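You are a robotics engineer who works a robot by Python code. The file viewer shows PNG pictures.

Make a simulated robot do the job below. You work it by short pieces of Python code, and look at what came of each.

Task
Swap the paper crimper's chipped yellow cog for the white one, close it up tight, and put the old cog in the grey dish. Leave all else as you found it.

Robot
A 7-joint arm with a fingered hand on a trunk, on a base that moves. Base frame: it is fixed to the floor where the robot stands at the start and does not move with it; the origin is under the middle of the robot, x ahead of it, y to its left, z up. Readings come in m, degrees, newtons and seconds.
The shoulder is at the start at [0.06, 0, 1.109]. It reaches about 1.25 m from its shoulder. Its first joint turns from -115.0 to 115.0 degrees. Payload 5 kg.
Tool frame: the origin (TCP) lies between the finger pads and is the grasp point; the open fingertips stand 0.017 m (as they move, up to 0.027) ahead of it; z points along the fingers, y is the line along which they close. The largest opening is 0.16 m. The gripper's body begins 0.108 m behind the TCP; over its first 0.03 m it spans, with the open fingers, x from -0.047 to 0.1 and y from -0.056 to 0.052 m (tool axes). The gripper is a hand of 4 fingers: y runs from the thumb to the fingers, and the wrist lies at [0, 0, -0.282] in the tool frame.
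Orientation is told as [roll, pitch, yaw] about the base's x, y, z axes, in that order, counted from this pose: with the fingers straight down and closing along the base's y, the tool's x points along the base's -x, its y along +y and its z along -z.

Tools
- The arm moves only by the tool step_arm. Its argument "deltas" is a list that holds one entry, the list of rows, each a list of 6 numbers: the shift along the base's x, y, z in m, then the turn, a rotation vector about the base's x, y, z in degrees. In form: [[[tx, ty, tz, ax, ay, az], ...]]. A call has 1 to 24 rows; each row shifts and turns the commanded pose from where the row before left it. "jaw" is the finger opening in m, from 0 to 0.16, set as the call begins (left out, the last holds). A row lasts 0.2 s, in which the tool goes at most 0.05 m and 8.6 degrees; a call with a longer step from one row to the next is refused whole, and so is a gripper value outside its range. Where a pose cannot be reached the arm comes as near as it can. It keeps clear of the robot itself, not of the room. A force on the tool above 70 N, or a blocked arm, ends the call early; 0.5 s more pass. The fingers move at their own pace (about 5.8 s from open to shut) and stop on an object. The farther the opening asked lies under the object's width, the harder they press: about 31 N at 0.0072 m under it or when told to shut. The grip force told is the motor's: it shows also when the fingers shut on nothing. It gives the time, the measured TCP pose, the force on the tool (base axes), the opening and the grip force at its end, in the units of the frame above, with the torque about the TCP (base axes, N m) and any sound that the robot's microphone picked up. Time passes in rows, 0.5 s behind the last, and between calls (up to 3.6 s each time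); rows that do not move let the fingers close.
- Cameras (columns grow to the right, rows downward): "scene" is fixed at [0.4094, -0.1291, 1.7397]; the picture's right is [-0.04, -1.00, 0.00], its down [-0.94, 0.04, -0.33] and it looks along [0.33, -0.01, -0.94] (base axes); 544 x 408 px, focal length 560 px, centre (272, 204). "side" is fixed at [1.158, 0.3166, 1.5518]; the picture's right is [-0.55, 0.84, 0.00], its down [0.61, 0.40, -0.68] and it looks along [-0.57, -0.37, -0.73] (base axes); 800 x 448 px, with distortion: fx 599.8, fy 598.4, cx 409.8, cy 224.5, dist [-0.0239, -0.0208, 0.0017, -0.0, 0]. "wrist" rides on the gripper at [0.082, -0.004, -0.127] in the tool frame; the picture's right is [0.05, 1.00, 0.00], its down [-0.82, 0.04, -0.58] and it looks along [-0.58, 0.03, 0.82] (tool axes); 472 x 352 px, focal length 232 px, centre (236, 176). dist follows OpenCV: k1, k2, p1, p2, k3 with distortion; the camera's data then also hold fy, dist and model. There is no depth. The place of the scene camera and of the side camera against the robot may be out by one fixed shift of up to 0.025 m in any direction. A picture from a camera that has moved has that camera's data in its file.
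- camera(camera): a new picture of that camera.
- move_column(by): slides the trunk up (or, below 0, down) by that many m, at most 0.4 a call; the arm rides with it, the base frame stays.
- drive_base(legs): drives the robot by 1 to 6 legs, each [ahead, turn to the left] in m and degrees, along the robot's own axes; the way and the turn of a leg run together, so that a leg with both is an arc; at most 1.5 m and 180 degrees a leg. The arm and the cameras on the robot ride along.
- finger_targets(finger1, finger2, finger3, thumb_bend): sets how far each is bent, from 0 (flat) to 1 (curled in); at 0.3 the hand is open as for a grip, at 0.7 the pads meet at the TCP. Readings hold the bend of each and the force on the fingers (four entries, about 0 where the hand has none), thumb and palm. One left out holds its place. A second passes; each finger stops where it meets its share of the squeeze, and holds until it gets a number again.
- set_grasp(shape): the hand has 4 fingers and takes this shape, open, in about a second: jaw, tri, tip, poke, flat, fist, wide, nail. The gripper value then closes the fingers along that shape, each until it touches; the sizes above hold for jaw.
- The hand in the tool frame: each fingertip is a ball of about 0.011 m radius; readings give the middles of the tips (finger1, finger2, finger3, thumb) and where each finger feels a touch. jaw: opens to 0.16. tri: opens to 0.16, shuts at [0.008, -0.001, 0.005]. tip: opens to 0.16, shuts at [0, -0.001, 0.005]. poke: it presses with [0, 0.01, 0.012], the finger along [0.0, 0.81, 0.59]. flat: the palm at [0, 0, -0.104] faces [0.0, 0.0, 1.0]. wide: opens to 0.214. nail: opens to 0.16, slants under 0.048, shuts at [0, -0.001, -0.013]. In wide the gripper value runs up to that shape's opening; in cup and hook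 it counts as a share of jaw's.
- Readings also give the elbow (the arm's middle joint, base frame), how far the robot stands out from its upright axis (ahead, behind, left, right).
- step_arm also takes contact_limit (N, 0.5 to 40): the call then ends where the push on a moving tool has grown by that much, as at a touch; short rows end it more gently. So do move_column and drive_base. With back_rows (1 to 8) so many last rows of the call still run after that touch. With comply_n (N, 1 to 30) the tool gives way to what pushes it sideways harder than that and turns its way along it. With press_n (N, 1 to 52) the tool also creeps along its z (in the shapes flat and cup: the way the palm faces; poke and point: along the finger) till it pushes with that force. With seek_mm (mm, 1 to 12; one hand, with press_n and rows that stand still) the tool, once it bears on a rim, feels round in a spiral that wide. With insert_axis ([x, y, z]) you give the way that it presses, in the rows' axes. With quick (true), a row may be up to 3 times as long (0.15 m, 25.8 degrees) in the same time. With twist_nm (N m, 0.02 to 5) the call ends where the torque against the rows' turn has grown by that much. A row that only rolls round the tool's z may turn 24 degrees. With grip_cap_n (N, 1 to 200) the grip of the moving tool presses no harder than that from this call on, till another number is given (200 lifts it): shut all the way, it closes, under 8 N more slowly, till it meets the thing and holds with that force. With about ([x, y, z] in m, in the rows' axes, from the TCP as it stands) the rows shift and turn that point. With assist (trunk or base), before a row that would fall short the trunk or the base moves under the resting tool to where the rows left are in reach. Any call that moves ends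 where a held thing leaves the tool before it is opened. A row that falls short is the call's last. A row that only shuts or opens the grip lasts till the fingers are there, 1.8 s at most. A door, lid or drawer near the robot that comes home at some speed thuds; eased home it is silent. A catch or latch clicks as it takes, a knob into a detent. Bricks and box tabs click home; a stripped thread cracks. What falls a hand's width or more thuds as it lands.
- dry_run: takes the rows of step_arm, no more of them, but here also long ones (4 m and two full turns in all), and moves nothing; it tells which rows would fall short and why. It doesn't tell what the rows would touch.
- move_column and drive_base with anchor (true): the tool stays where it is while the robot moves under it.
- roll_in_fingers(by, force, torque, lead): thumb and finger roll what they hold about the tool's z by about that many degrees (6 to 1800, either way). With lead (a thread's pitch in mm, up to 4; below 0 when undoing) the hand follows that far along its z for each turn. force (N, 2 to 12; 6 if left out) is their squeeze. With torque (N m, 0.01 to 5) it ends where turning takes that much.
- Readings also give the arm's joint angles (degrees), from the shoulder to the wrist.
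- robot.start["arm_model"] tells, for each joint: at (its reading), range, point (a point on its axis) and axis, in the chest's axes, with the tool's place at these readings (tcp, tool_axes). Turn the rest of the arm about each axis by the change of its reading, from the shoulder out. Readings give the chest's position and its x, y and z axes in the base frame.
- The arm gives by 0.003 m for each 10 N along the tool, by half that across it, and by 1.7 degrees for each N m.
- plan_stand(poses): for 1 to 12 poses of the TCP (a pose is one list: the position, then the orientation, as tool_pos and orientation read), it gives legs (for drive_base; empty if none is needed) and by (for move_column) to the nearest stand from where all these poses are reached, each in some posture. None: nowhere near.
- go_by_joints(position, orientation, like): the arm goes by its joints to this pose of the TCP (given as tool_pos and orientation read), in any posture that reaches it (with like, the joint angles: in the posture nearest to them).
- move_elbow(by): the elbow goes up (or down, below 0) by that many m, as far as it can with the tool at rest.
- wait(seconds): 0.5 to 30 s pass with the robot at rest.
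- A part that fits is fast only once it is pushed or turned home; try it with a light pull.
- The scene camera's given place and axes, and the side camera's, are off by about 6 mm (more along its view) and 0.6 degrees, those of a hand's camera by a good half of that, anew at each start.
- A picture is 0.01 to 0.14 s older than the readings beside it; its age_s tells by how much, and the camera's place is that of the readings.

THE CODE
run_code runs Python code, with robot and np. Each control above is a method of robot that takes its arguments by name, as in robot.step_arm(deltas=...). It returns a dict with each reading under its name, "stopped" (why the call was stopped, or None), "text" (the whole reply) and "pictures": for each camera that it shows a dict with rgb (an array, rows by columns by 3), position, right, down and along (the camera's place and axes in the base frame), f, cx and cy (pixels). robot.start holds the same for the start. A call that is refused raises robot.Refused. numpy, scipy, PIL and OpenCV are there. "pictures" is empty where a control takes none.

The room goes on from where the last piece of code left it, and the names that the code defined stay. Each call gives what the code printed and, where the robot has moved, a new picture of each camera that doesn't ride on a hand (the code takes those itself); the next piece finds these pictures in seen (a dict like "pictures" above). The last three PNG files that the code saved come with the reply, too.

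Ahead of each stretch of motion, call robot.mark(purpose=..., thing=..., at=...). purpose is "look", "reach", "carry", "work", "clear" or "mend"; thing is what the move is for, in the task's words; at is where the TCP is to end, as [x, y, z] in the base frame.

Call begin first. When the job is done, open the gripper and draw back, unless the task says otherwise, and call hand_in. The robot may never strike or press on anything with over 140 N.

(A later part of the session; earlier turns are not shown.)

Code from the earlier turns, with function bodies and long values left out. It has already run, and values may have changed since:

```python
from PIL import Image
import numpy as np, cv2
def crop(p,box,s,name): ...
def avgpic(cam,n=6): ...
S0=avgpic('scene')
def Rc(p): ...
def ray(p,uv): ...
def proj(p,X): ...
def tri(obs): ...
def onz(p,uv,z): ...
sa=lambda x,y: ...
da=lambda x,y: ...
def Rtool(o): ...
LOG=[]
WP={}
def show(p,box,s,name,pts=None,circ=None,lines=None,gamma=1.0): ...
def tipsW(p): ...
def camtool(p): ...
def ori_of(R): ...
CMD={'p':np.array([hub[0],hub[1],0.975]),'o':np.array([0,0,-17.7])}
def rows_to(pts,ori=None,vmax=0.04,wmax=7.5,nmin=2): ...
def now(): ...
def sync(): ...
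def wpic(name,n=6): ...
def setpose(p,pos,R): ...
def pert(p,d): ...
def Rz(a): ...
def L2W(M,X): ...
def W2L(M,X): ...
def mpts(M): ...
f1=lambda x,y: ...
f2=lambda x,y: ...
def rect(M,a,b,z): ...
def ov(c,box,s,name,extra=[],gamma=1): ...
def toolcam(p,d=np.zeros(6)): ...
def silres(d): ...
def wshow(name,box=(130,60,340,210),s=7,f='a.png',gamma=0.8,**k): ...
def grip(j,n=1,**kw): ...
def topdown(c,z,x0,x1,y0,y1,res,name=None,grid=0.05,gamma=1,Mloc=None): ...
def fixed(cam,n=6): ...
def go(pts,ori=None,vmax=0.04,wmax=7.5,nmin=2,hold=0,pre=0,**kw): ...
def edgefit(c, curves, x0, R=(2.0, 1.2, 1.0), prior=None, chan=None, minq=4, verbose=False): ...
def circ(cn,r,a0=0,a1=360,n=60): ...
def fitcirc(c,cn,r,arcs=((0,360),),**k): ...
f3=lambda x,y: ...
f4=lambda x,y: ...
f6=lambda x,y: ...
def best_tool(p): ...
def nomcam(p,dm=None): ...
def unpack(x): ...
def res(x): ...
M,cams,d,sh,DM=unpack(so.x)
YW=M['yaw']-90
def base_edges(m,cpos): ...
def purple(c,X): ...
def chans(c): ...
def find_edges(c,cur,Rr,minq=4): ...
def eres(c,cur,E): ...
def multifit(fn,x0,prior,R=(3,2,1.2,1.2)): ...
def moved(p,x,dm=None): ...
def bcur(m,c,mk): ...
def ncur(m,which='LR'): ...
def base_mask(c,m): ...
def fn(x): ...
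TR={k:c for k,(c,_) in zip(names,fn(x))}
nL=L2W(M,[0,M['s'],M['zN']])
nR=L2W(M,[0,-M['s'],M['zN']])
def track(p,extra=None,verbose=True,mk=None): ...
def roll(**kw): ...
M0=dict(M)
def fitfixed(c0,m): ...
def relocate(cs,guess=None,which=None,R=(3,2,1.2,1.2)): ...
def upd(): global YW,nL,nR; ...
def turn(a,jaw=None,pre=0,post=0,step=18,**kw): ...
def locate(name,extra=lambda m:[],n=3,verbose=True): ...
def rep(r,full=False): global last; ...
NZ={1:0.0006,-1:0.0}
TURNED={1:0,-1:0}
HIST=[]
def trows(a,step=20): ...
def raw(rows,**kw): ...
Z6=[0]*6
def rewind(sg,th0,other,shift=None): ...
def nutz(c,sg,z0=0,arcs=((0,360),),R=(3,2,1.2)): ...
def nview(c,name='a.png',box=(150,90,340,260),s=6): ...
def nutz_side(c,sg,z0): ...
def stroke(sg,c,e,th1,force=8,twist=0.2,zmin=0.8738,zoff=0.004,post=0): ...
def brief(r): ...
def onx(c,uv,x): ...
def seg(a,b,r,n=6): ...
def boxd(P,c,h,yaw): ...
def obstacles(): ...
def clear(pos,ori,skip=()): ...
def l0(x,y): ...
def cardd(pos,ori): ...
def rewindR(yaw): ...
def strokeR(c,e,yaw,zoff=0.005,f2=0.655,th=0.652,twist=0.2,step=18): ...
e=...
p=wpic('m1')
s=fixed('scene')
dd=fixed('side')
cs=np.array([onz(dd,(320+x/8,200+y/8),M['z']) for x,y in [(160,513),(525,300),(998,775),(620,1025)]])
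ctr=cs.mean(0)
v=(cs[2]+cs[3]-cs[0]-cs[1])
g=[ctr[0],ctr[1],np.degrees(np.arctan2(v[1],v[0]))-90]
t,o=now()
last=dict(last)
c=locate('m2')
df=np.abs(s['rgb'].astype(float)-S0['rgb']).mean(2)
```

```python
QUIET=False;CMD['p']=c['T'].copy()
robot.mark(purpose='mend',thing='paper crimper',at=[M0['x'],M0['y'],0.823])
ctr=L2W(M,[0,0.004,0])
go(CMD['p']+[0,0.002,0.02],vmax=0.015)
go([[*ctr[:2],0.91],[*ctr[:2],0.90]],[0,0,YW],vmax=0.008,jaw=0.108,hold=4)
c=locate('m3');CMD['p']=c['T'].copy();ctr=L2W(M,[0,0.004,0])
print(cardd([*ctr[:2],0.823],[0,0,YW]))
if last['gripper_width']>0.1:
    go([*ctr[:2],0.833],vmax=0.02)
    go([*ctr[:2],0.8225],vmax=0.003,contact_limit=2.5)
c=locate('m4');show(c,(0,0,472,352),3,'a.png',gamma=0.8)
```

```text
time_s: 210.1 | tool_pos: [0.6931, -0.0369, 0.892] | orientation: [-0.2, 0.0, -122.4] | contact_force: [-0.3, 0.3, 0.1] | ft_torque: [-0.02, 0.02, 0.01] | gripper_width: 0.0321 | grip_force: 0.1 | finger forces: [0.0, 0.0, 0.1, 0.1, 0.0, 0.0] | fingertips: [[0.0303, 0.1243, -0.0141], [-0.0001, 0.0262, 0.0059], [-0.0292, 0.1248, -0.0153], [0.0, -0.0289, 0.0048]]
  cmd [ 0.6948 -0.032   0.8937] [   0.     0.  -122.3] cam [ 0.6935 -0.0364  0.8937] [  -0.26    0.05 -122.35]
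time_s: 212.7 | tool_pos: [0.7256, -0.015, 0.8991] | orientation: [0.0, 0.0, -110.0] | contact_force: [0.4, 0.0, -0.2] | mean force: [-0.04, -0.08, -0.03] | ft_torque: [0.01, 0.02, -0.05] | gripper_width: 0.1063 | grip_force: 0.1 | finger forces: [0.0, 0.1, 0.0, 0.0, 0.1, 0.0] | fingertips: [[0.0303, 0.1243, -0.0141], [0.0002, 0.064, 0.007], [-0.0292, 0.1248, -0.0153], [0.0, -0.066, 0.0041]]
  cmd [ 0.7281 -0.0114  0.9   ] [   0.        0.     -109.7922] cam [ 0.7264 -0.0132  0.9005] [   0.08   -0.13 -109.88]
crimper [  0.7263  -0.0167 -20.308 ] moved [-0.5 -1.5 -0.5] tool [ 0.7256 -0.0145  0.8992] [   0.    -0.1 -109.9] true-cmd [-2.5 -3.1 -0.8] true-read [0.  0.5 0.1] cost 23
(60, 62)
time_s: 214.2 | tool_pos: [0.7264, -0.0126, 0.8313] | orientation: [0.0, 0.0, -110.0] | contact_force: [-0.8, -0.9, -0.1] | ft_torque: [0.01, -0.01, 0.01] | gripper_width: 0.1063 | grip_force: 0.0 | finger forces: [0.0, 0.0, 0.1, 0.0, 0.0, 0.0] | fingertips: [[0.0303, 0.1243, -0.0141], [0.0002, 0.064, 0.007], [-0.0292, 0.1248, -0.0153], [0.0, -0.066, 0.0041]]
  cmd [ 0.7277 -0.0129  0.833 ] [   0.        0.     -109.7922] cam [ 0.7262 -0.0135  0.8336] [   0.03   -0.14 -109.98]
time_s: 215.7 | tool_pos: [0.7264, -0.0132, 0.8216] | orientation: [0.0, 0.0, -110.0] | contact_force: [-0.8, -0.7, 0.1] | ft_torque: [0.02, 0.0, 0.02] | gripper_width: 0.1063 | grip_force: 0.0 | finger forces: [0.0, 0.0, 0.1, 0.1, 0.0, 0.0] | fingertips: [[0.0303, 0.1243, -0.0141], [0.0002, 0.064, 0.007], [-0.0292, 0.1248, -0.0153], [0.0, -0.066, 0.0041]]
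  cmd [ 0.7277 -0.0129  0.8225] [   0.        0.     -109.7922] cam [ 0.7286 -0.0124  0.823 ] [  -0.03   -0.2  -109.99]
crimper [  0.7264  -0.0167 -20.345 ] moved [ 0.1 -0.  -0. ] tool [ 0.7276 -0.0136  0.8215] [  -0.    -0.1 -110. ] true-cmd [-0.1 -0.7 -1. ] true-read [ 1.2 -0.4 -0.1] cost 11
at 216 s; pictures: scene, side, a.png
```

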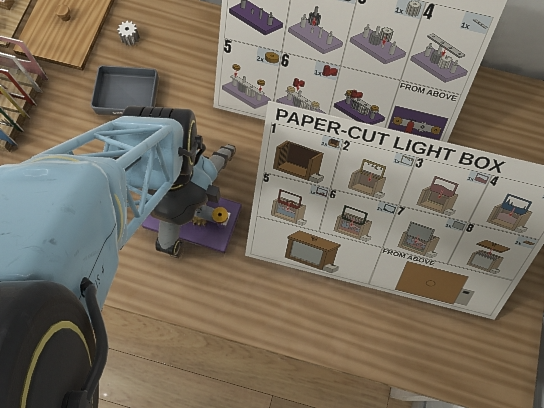

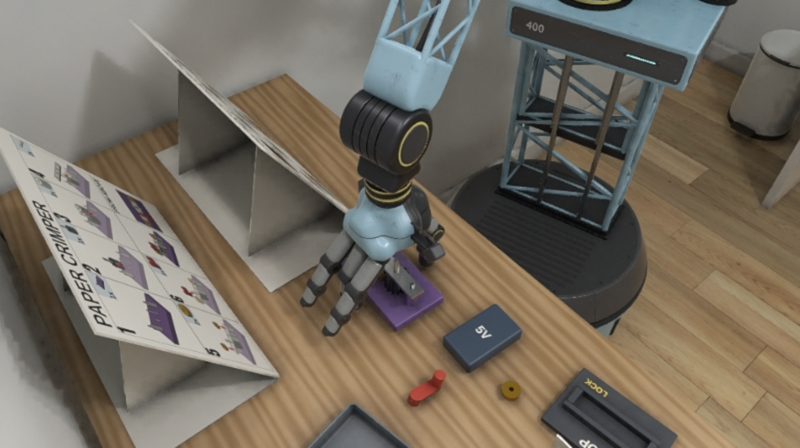

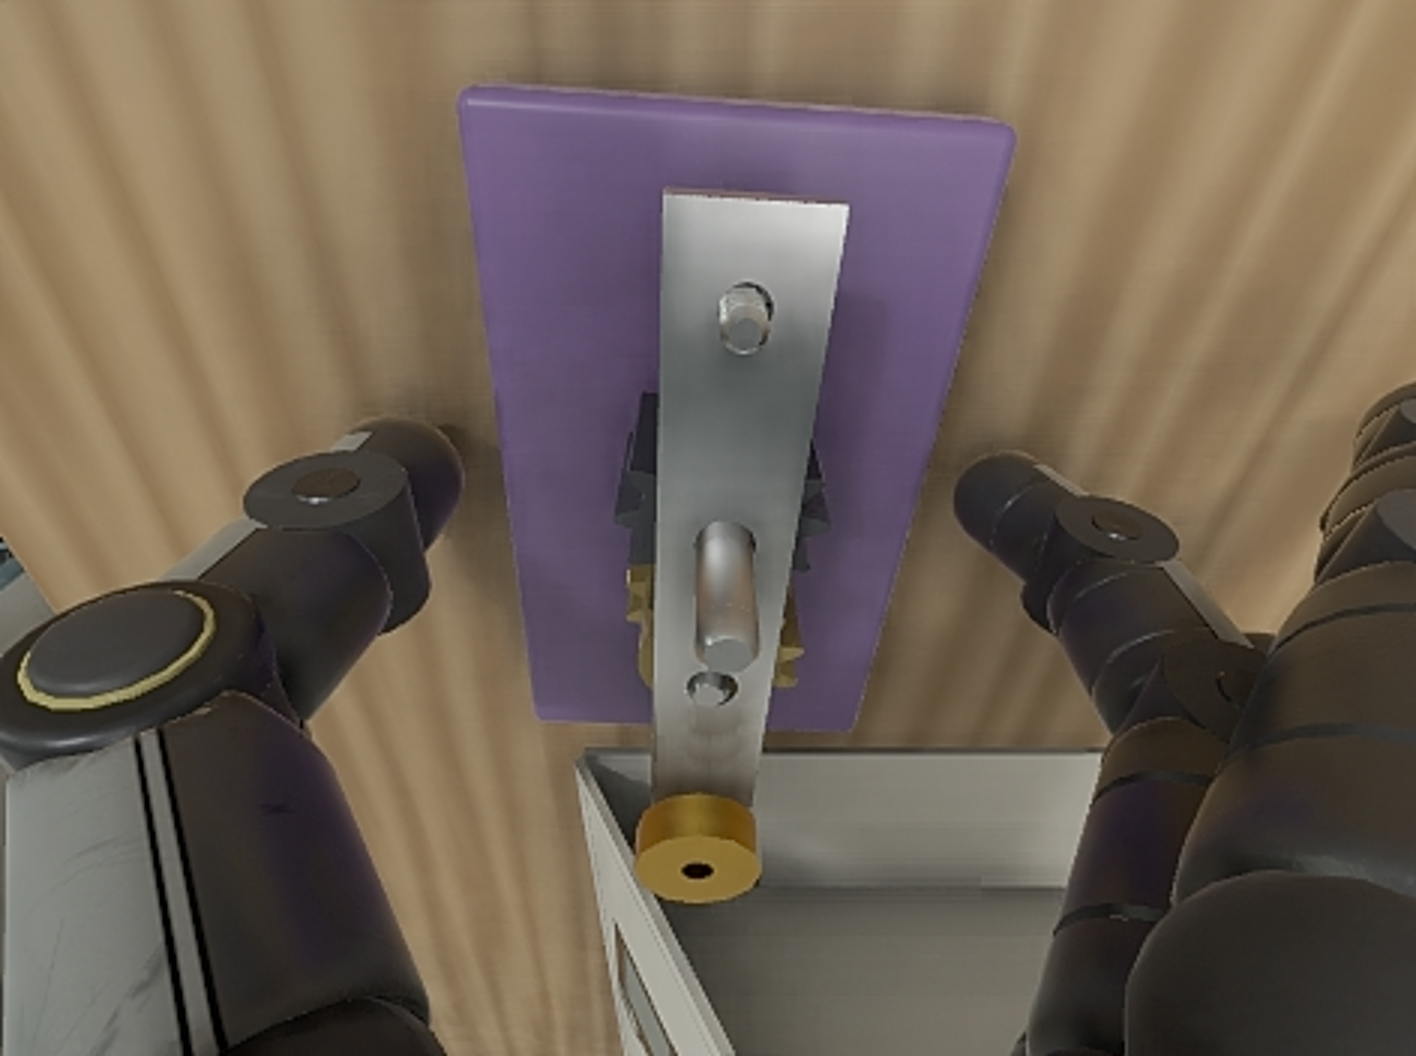

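```python
TR['m4']=c;Mm4=dict(M);CMD['p']=c['T'].copy()
r=raw([Z6],jaw=0.07,grip_cap_n=18)
ff=r['finger forces']
if min(ff[1],ff[4])>6:
    dv=np.array([0.7055-M['x'],0.0195-M['y'],0.0012])
    go(CMD['p']+dv,[0,0,-109],vmax=0.006,contact_limit=22,hold=1)
    M['x']+=dv[0];M['y']+=dv[1];M.update(relocate([fixed('scene'),fixed('side')]));upd()
    c=locate('m5');nview(c,box=(0,0,472,352),s=3)
```

```text
time_s: 217.2 | tool_pos: [0.7269, -0.0134, 0.8212] | orientation: [0.1, 0.0, -110.0] | contact_force: [2.7, -0.4, 0.2] | mean force: [1.39, -0.57, -0.21] | ft_torque: [-0.03, -0.04, -0.01] | gripper_width: 0.0835 | grip_force: 18.1 | finger forces: [0.0, 18.2, 0.1, 0.0, 15.8, 0.0] | fingertips: [[0.0293, 0.1078, -0.0023], [0.0, 0.0524, 0.006], [-0.0297, 0.1077, -0.0032], [0.0004, -0.0552, 0.0038]] | touch: [-, [-0.0001, 0.0455, 0.0056], -, [-0.0003, -0.045, 0.0038]]
time_s: 219.7 | tool_pos: [0.7071, 0.0193, 0.8214] | orientation: [0.2, -0.1, -109.6] | contact_force: [2.6, -8.2, -2.5] | ft_torque: [-0.12, -0.3, -0.12] | gripper_width: 0.0997 | grip_force: 18.3 | finger forces: [0.0, 18.5, 0.1, 0.0, 13.4, 0.0] | fingertips: [[0.0304, 0.0962, 0.0057], [-0.0005, 0.0532, 0.007], [-0.0301, 0.0971, 0.004], [-0.0002, -0.0536, 0.0039]] | touch: [-, [0.0003, 0.0456, 0.0069], -, [0.0005, -0.0434, 0.0036]]
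  cmd [0.7068 0.0226 0.8227] [   0.    0. -109.] cam [0.7082 0.0209 0.8234] [   0.38   -0.23 -109.47]
crimper [  0.708    0.0193 -19.9613] sd [0.0003 0.0003 0.3316] [[11, 26, 1, 30], [16, 21, 39, 0]]
crimper [  0.7077   0.0191 -19.9415] moved [-0.3 -0.2  0. ] tool [0.7084 0.0229 0.8211] [   0.3   -0.1 -109.5] true-cmd [ 1.6  0.3 -1.6] true-read [ 1.3  3.6 -0.3] cost 11
at 220 s; pictures: scene, side, a.png
```

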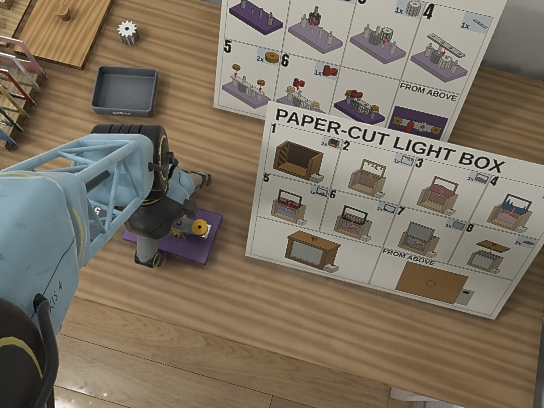

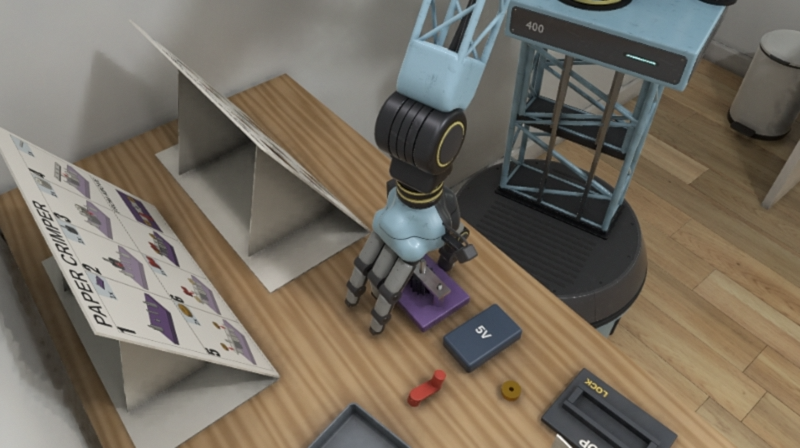

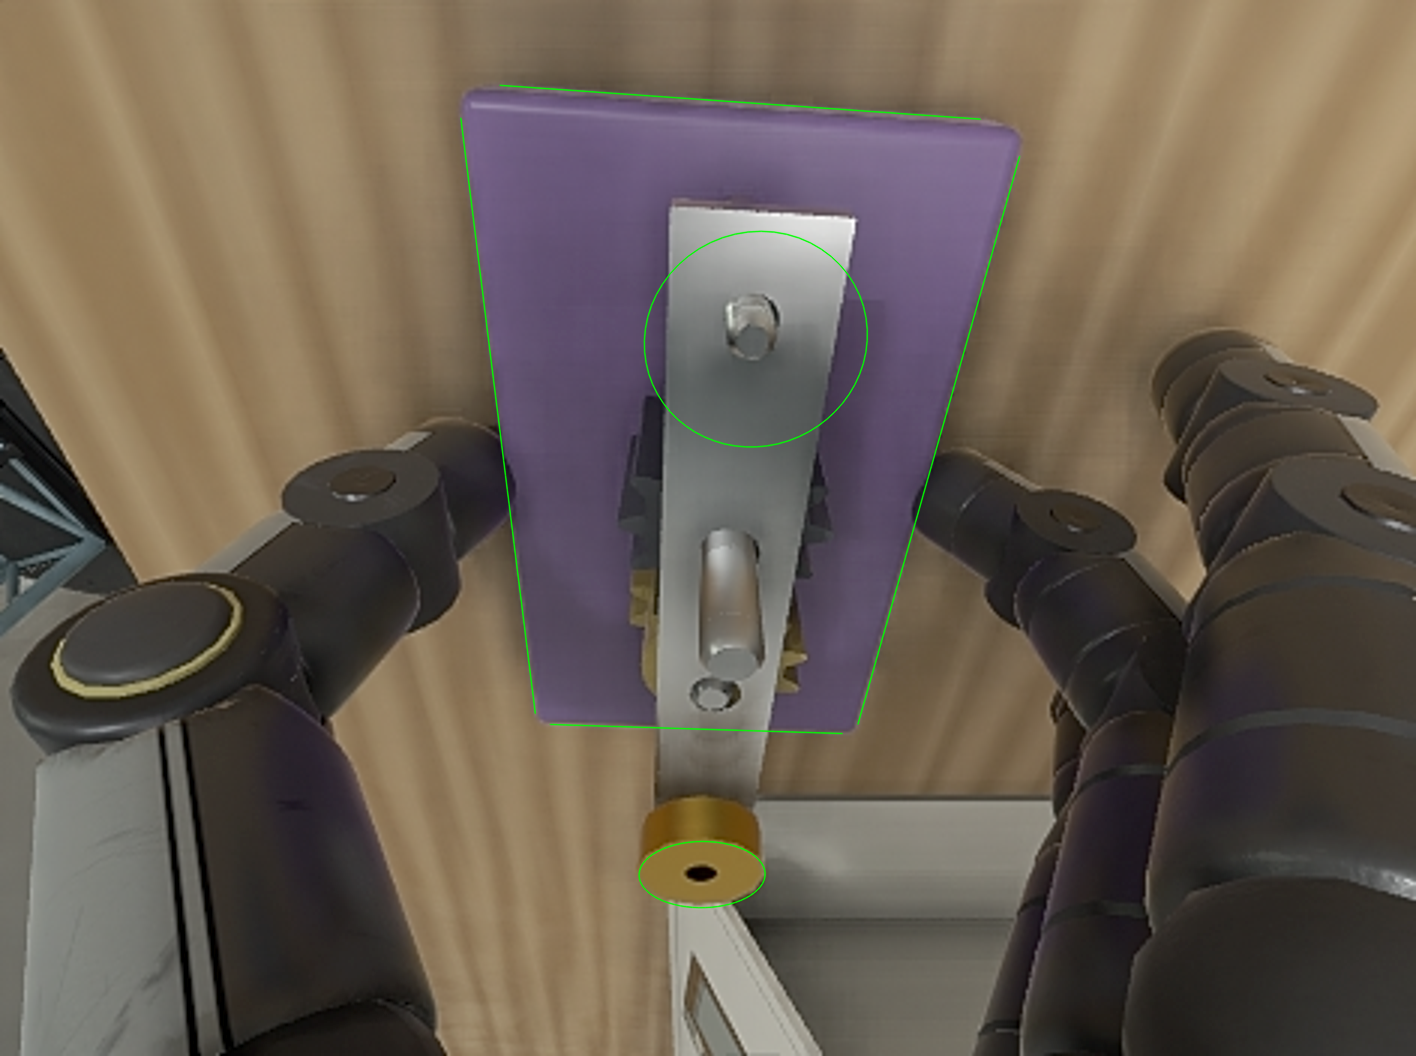

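```python
go(CMD['p']+[0,0,0.025],pre=1,jaw=0.106,vmax=0.015)
robot.mark(purpose='reach',thing='right thumb nut',at=[*nR[:2],0.8765])
go([[*L2W(M,[0,-0.03,0])[:2],0.8765],[*nR[:2],0.8765]],[0,0,-121],jaw=0.034,vmax=0.008,hold=2,grip_cap_n=24)
c=locate('s',n=5);NZ[-1]=nutz(c,-1,0.003,R=(2,1.2))[0];CMD['p']=c['T'].copy();e=nR-c['T'];print(NZ,nutz_side(c,-1,0.003),e,TURNED);nview(c)
```

```text
time_s: 222.1 | tool_pos: [0.7071, 0.0213, 0.8478] | orientation: [-0.2, 0.2, -109.2] | contact_force: [0.7, 0.9, 0.3] | ft_torque: [0.01, -0.02, -0.02] | gripper_width: 0.1144 | grip_force: 0.1 | finger forces: [0.0, 0.0, 0.1, 0.0, 0.0, 0.1] | fingertips: [[0.03, 0.115, -0.0077], [0.001, 0.0635, 0.0057], [-0.0291, 0.115, -0.0071], [-0.0002, -0.0663, 0.005]]
  cmd [0.7068 0.0226 0.8477] [   0.    0. -109.] cam [0.706  0.0231 0.8499] [  -0.21    0.02 -109.16]
time_s: 224.9 | tool_pos: [0.6892, -0.0336, 0.8789] | orientation: [0.1, -0.2, -121.2] | contact_force: [0.0, -0.2, -0.2] | mean force: [-0.02, -0.49, 0.4] | ft_torque: [0.01, -0.04, 0.0] | gripper_width: 0.0337 | grip_force: 0.0 | finger forces: [0.0, 0.0, 0.0, 0.0, 0.0, 0.0] | fingertips: [[0.0302, 0.1245, -0.015], [0.0008, 0.0275, 0.0072], [-0.03, 0.1222, -0.0133], [0.0004, -0.0288, 0.0039]]
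  cmd [ 0.6889 -0.0327  0.8765] [   0.    0. -121.] cam [ 0.6896 -0.0323  0.8788] [  -0.07   -0.3  -121.34]
crimper [  0.7063   0.0166 -19.9918] moved [-1.4 -2.5 -0.1] tool [ 0.6891 -0.0329  0.8781] [   0.    -0.2 -121.3] true-cmd [ 0.3 -0.1  1.6] true-read [-0.1  0.7 -0.8] cost 13
{1: 0, -1: np.float64(0.0024200431834032767)} 0.002061100512452911 [-0.0017 -0.0024 -0.0118] {1: np.float64(1295.723892580521), -1: np.float64(1082.0)}
at 225 s; pictures: scene, side, a.png
```

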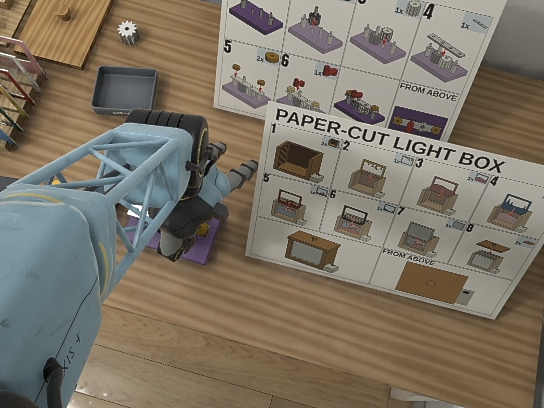

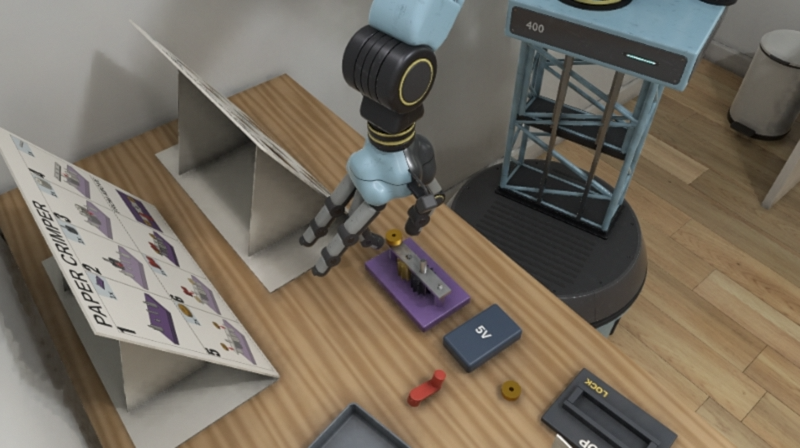

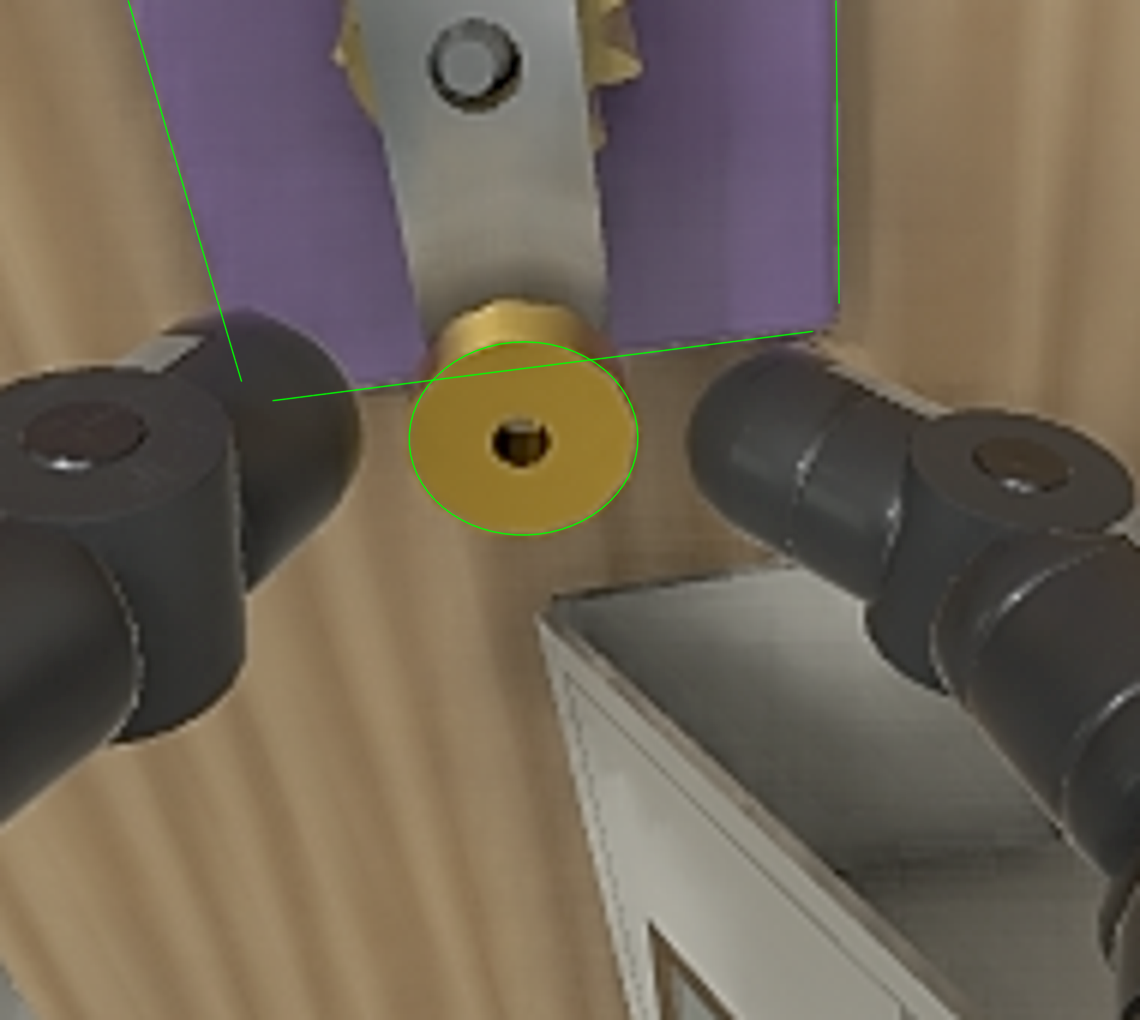

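```python
QUIET=True
def strokeR(c,e,yaw,zt=0.8757,f2=0.656,th=0.654,twist=0.15,step=18,sg=-1):
    d=np.r_[(0.7 if np.linalg.norm(e[:2])<0.002 else 0.9)*e[:2],zt-c['T'][2]]
    assert np.linalg.norm(d[:2])<0.0035
    if np.linalg.norm(d)>0.001: raw([list(d)+[0,0,0]])
    r=rep(robot.finger_targets(finger2=f2,thumb_bend=th));ff=r['finger forces']
    assert min(ff[1],ff[4])>1.0 and max(r['bend'][0],r['bend'][2])<0.1,'grip'
    y0=CMD['o'][2];r=raw(trows(yaw-y0,step=step),twist_nm=twist);TURNED[sg]+=CMD['o'][2]-y0;print('   F',r['contact_force'],r['ft_torque']);return r
def rewindR(yaw,up=0.002,sg=-1):
    r=raw([Z6,Z6,[0,0,up,0,0,0]]+trows(yaw-CMD['o'][2]),jaw=0.034,twist_nm=0.12)
    assert not r['stopped'] and max(r['finger forces'])<0.6,'touch'
    c=locate('s');NZ[sg]=nutz(c,sg,NZ[sg],R=(2,1.2))[0];CMD['p']=c['T'].copy();e=(nR if sg<0 else nL)-c['T']
    sd=nutz_side(c,sg,NZ[sg]);HIST.append((sg,TURNED[sg],NZ[sg],sd));print('   nut up',round(NZ[sg]*1000,2),'side',round(sd*1000,2),'turned',round(TURNED[sg]),'err',(e*1000).round(1));return c,e
print([(yw,cardd([*nR[:2],0.876],[0,0,yw])) for yw in (-121,0,15,30,54)])
r=strokeR(c,e,54)
assert not r['stopped']
c,e=rewindR(-121)
nview(c)
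```

```text
[(-121, (17, 41)), (0, (24, 9)), (15, (17, 9)), (30, (20, 9)), (54, (40, 9))]
225.4 [0.6868, -0.0337, 0.8744] 0.0337 [0.0, 0.0, 0.0, 0.0, 0.0, 0.0]
226.6 [0.6883, -0.0344, 0.8753] 0.1371 [0.1, 5.3, 0.1, 0.0, 3.0, 0.0] [1.29, -0.64, 0.23]
229.3 [0.688, -0.0357, 0.8747] 0.137 [0.0, 2.4, 0.0, 0.0, 4.2, 0.1]
   F [0.6, -1.7, 1.7] [0.01, -0.04, 0.02]
232.4 [0.6883, -0.0348, 0.8769] 0.034 [0.0, 0.1, 0.0, 0.1, 0.1, 0.0]
crimper [  0.7063   0.0166 -19.9102] moved [0.  0.  0.1] tool [ 0.6876 -0.0348  0.8773] [  -0.     0.1 -121.3] true-cmd [ 0.   0.3 -0.4] true-read [-0.7  0.   0.4] cost 12
   nut up 2.59 side 2.65 turned 1257 err [ -0.1  -0.5 -11. ]
at 232 s; pictures: scene, side, a.png
```

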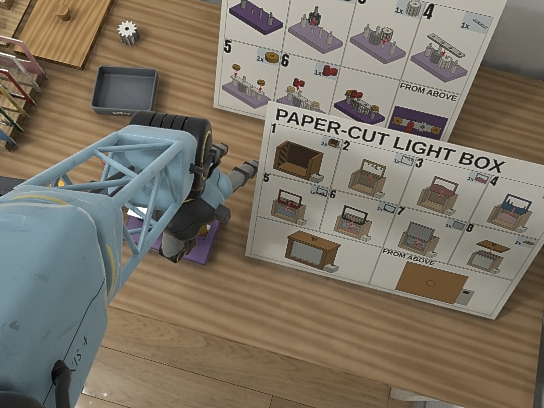

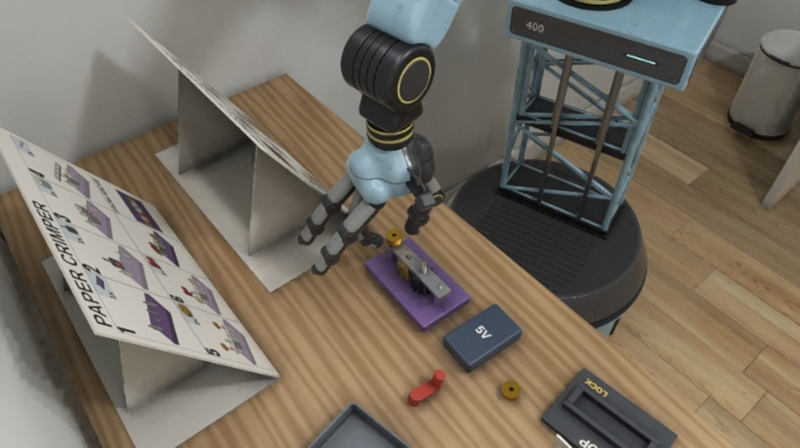

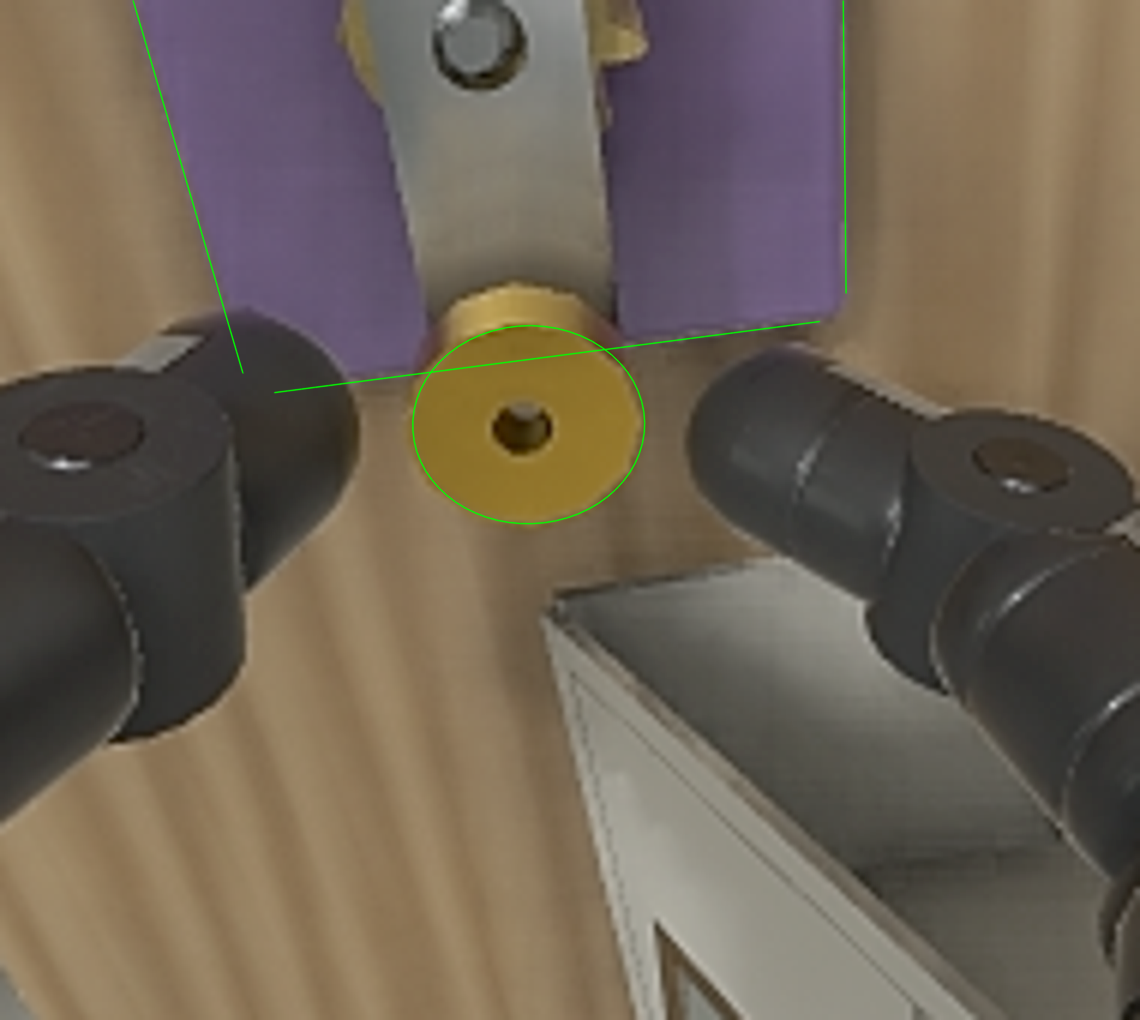

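```python
r=strokeR(c,e,54,zt=0.876)
assert not r['stopped']
c,e=rewindR(-121,up=0.0015)
nview(c)
```

```text
233.0 [0.6869, -0.0366, 0.8757] 0.034 [0.1, 0.0, 0.0, 0.0, 0.0, 0.0]
234.4 [0.6871, -0.0365, 0.8758] 0.137 [0.0, 5.7, 0.1, 0.0, 5.1, 0.0] [0.03, -0.19, 0.22]
237.1 [0.6872, -0.0353, 0.8768] 0.1369 [0.0, 4.9, 0.0, 0.0, 4.7, 0.0]
   F [-0.4, -0.1, -0.2] [-0.02, -0.02, 0.0]
240.4 [0.6871, -0.036, 0.8768] 0.0323 [0.1, 0.0, 0.1, 0.0, 0.0, 0.1]
crimper [  0.7063   0.0166 -19.8265] moved [ 0.  -0.1  0.1] tool [ 0.6863 -0.0355  0.8774] [  -0.3   -0.2 -121.1] true-cmd [-1.2 -0.4 -0.1] true-read [-0.8  0.5  0.6] cost 13
   nut up 3.39 side 3.0 turned 1432 err [  1.3   0.1 -11. ]
at 240 s; pictures: scene, side, a.png
```

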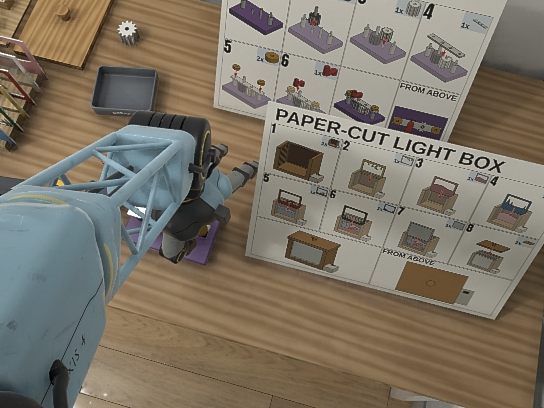

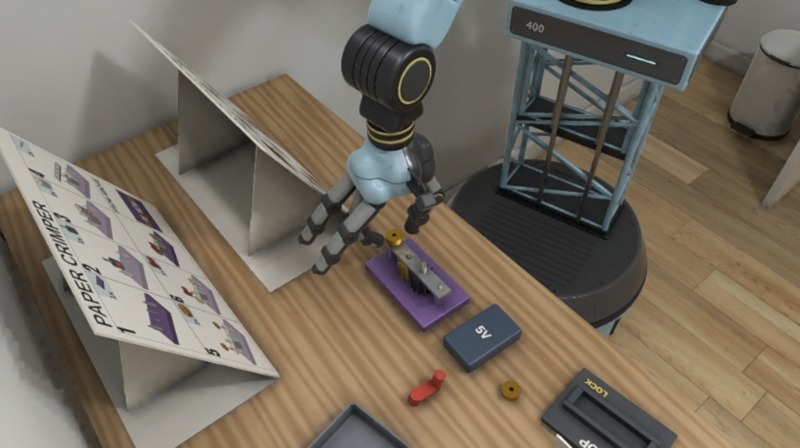

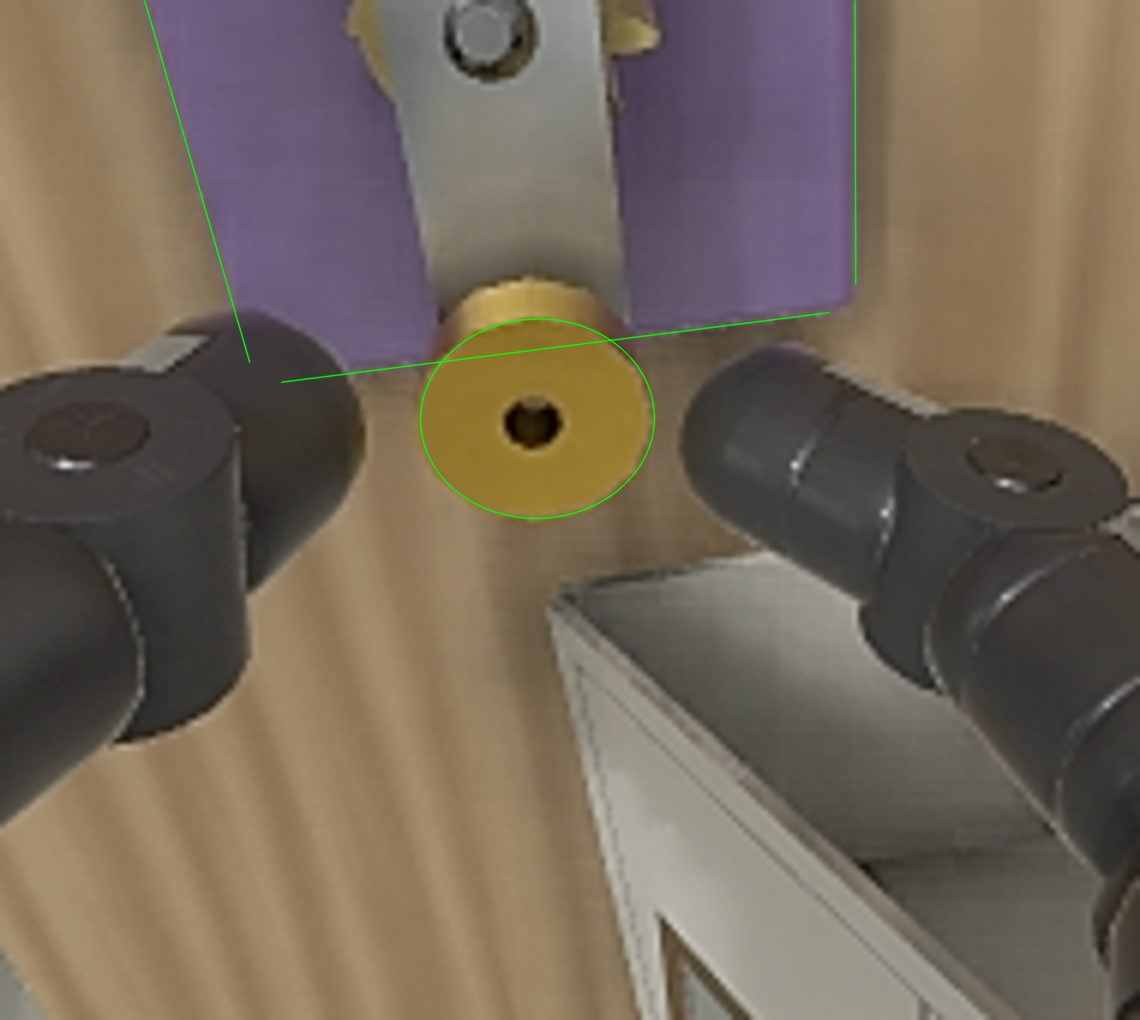

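```python
QUIET=False
r=raw([[*(0.7*e[:2]),0.8752-c['T'][2],0,0,0],Z6,Z6],jaw=0.0,grip_cap_n=9)
r=raw(trows(-85-CMD['o'][2],step=12),twist_nm=0.15)
go(CMD['p']+[0,0,0.003],vmax=0.001,contact_limit=3,hold=2)
c=locate('nRl');print(nutz(c,-1,0.006),nutz_side(c,-1,0.006));nview(c)
```

```text
time_s: 241.4 | tool_pos: [0.6885, -0.0355, 0.8746] | orientation: [-0.2, -0.2, -121.0] | contact_force: [1.3, -0.4, 0.3] | mean force: [0.17, 0.01, 0.4] | ft_torque: [0.04, -0.02, 0.01] | gripper_width: 0.0224 | grip_force: 8.8 | finger forces: [0.0, 6.0, 0.0, 0.0, 5.1, 0.1] | fingertips: [[0.0301, 0.1216, -0.0121], [0.0, 0.0212, 0.0057], [-0.0303, 0.1209, -0.0109], [0.0, -0.023, 0.0038]] | touch: [-, [0.0009, 0.0131, 0.0058], -, [-0.0016, -0.0135, 0.0067]]
time_s: 242.8 | tool_pos: [0.6883, -0.0358, 0.8744] | orientation: [-0.2, 0.0, -84.6] | contact_force: [0.3, 0.5, 0.4] | ft_torque: [0.0, -0.01, -0.01] | gripper_width: 0.0224 | grip_force: 8.8 | finger forces: [0.1, 7.5, 0.0, 0.1, 7.1, 0.0] | fingertips: [[0.0298, 0.0953, 0.0037], [0.0, 0.0212, 0.0057], [-0.0302, 0.098, 0.0029], [-0.001, -0.0226, 0.0029]] | touch: [-, [0.0014, 0.0124, 0.0063], -, [0.0001, -0.0125, 0.0066]]
time_s: 244.5 | tool_pos: [0.6884, -0.0347, 0.8789] | orientation: [-0.2, -0.1, -84.8] | contact_force: [0.1, -0.8, -0.8] | mean force: [-0.23, 0.05, -0.2] | ft_torque: [0.01, 0.02, 0.0] | gripper_width: 0.0224 | grip_force: 9.3 | finger forces: [0.0, 7.4, 0.0, 0.0, 7.0, 0.0] | fingertips: [[0.0298, 0.0953, 0.0037], [0.0, 0.0212, 0.0057], [-0.0304, 0.0947, 0.0042], [-0.001, -0.0226, 0.0029]] | touch: [-, [0.0012, 0.0125, 0.0061], -, [-0.0004, -0.0135, 0.0063]]
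  cmd [ 0.6872 -0.0354  0.8782] [  0.   0. -85.] cam [ 0.6886 -0.0338  0.8799] [ -0.2  -0.1 -84.8]
crimper [  0.7063   0.0167 -19.8273] moved [-0.   0.1 -0. ] tool [ 0.6881 -0.0355  0.8778] [ -0.2  -0.1 -84.8] true-cmd [ 0.8 -0.1 -0.4] true-read [-0.3 -0.8 -1.1] cost 11
[ 0.0077 -0.    ] 0.003684348239152833
at 245 s; pictures: scene, side, a.png
```

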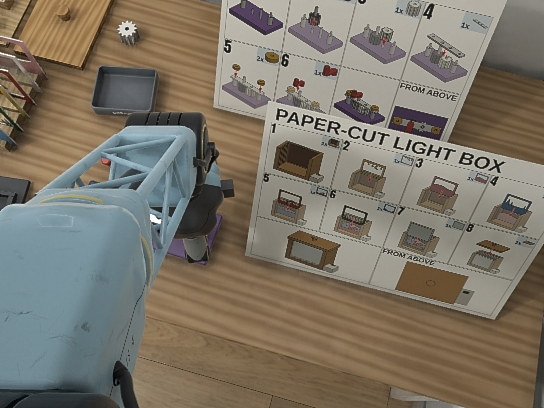

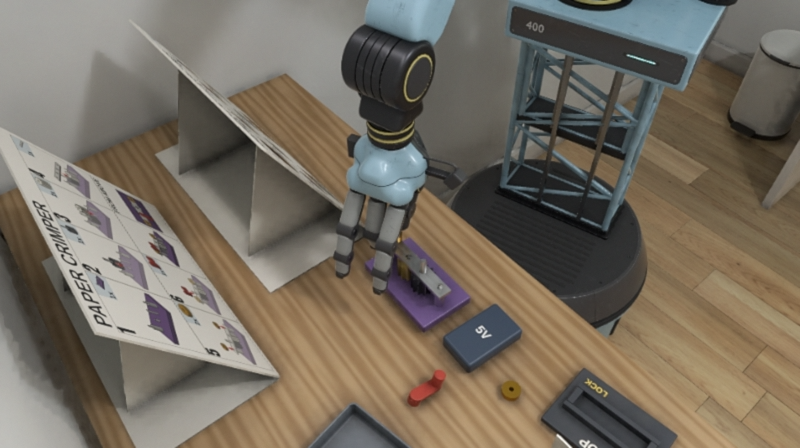

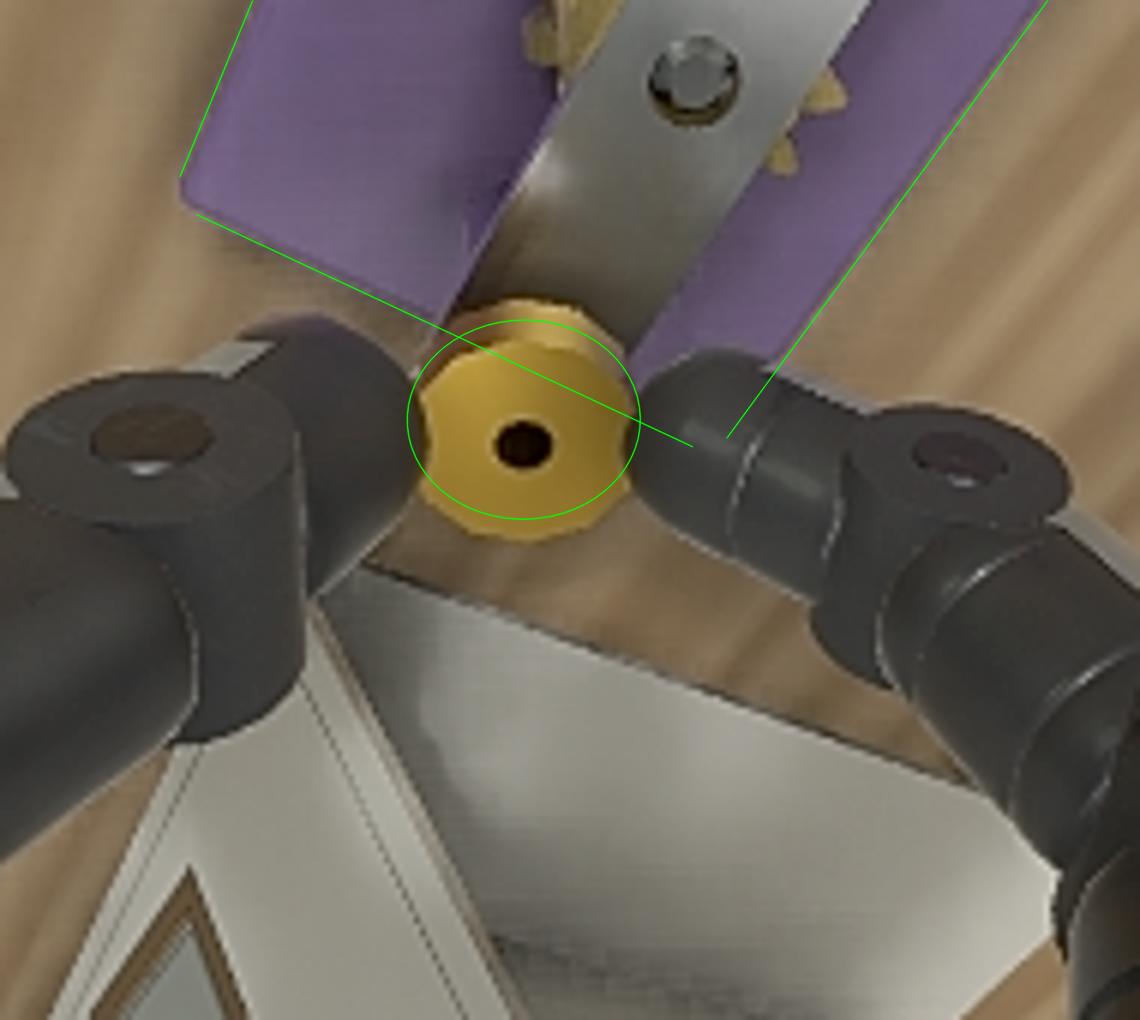

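```python
Mn=dict(M)
def locam(c,m):
    R=Rz(m['yaw']).T;q=setpose(c,W2L(m,c['position']),R@Rc(c));return q
Mr1=dict(M);Mr1.update(x=0.7191,y=0.0115,yaw=-28.076);M.update(Mr1);cr1=locam(track(WP['r1'],ncur(M,'R')),Mr1);M.update(Mn)
cm4=locam(TR['m4'],Mm4);cn2=locam(TR['n2'],M0);cc4=locam(TR['c4'],M0)
show(cm4,(195,55,295,245),7,'a.png',gamma=0.6)
show(cr1,(200,0,285,115),11,'b.png',gamma=0.8)
show(cc4,(110,90,230,150),11,'c.png',gamma=0.7)
```

```text
[29, 29, 0, 19] tool [ 0.693  -0.0367  0.8934] [  -0.15   -0.17 -120.02] true-cmd [-0.1  0.2  0.4] true-read [-0.8 -0.3  1.4] sd [0.12 0.19 0.32] cost 6.8
at 245 s; pictures: a.png, b.png, c.png
```

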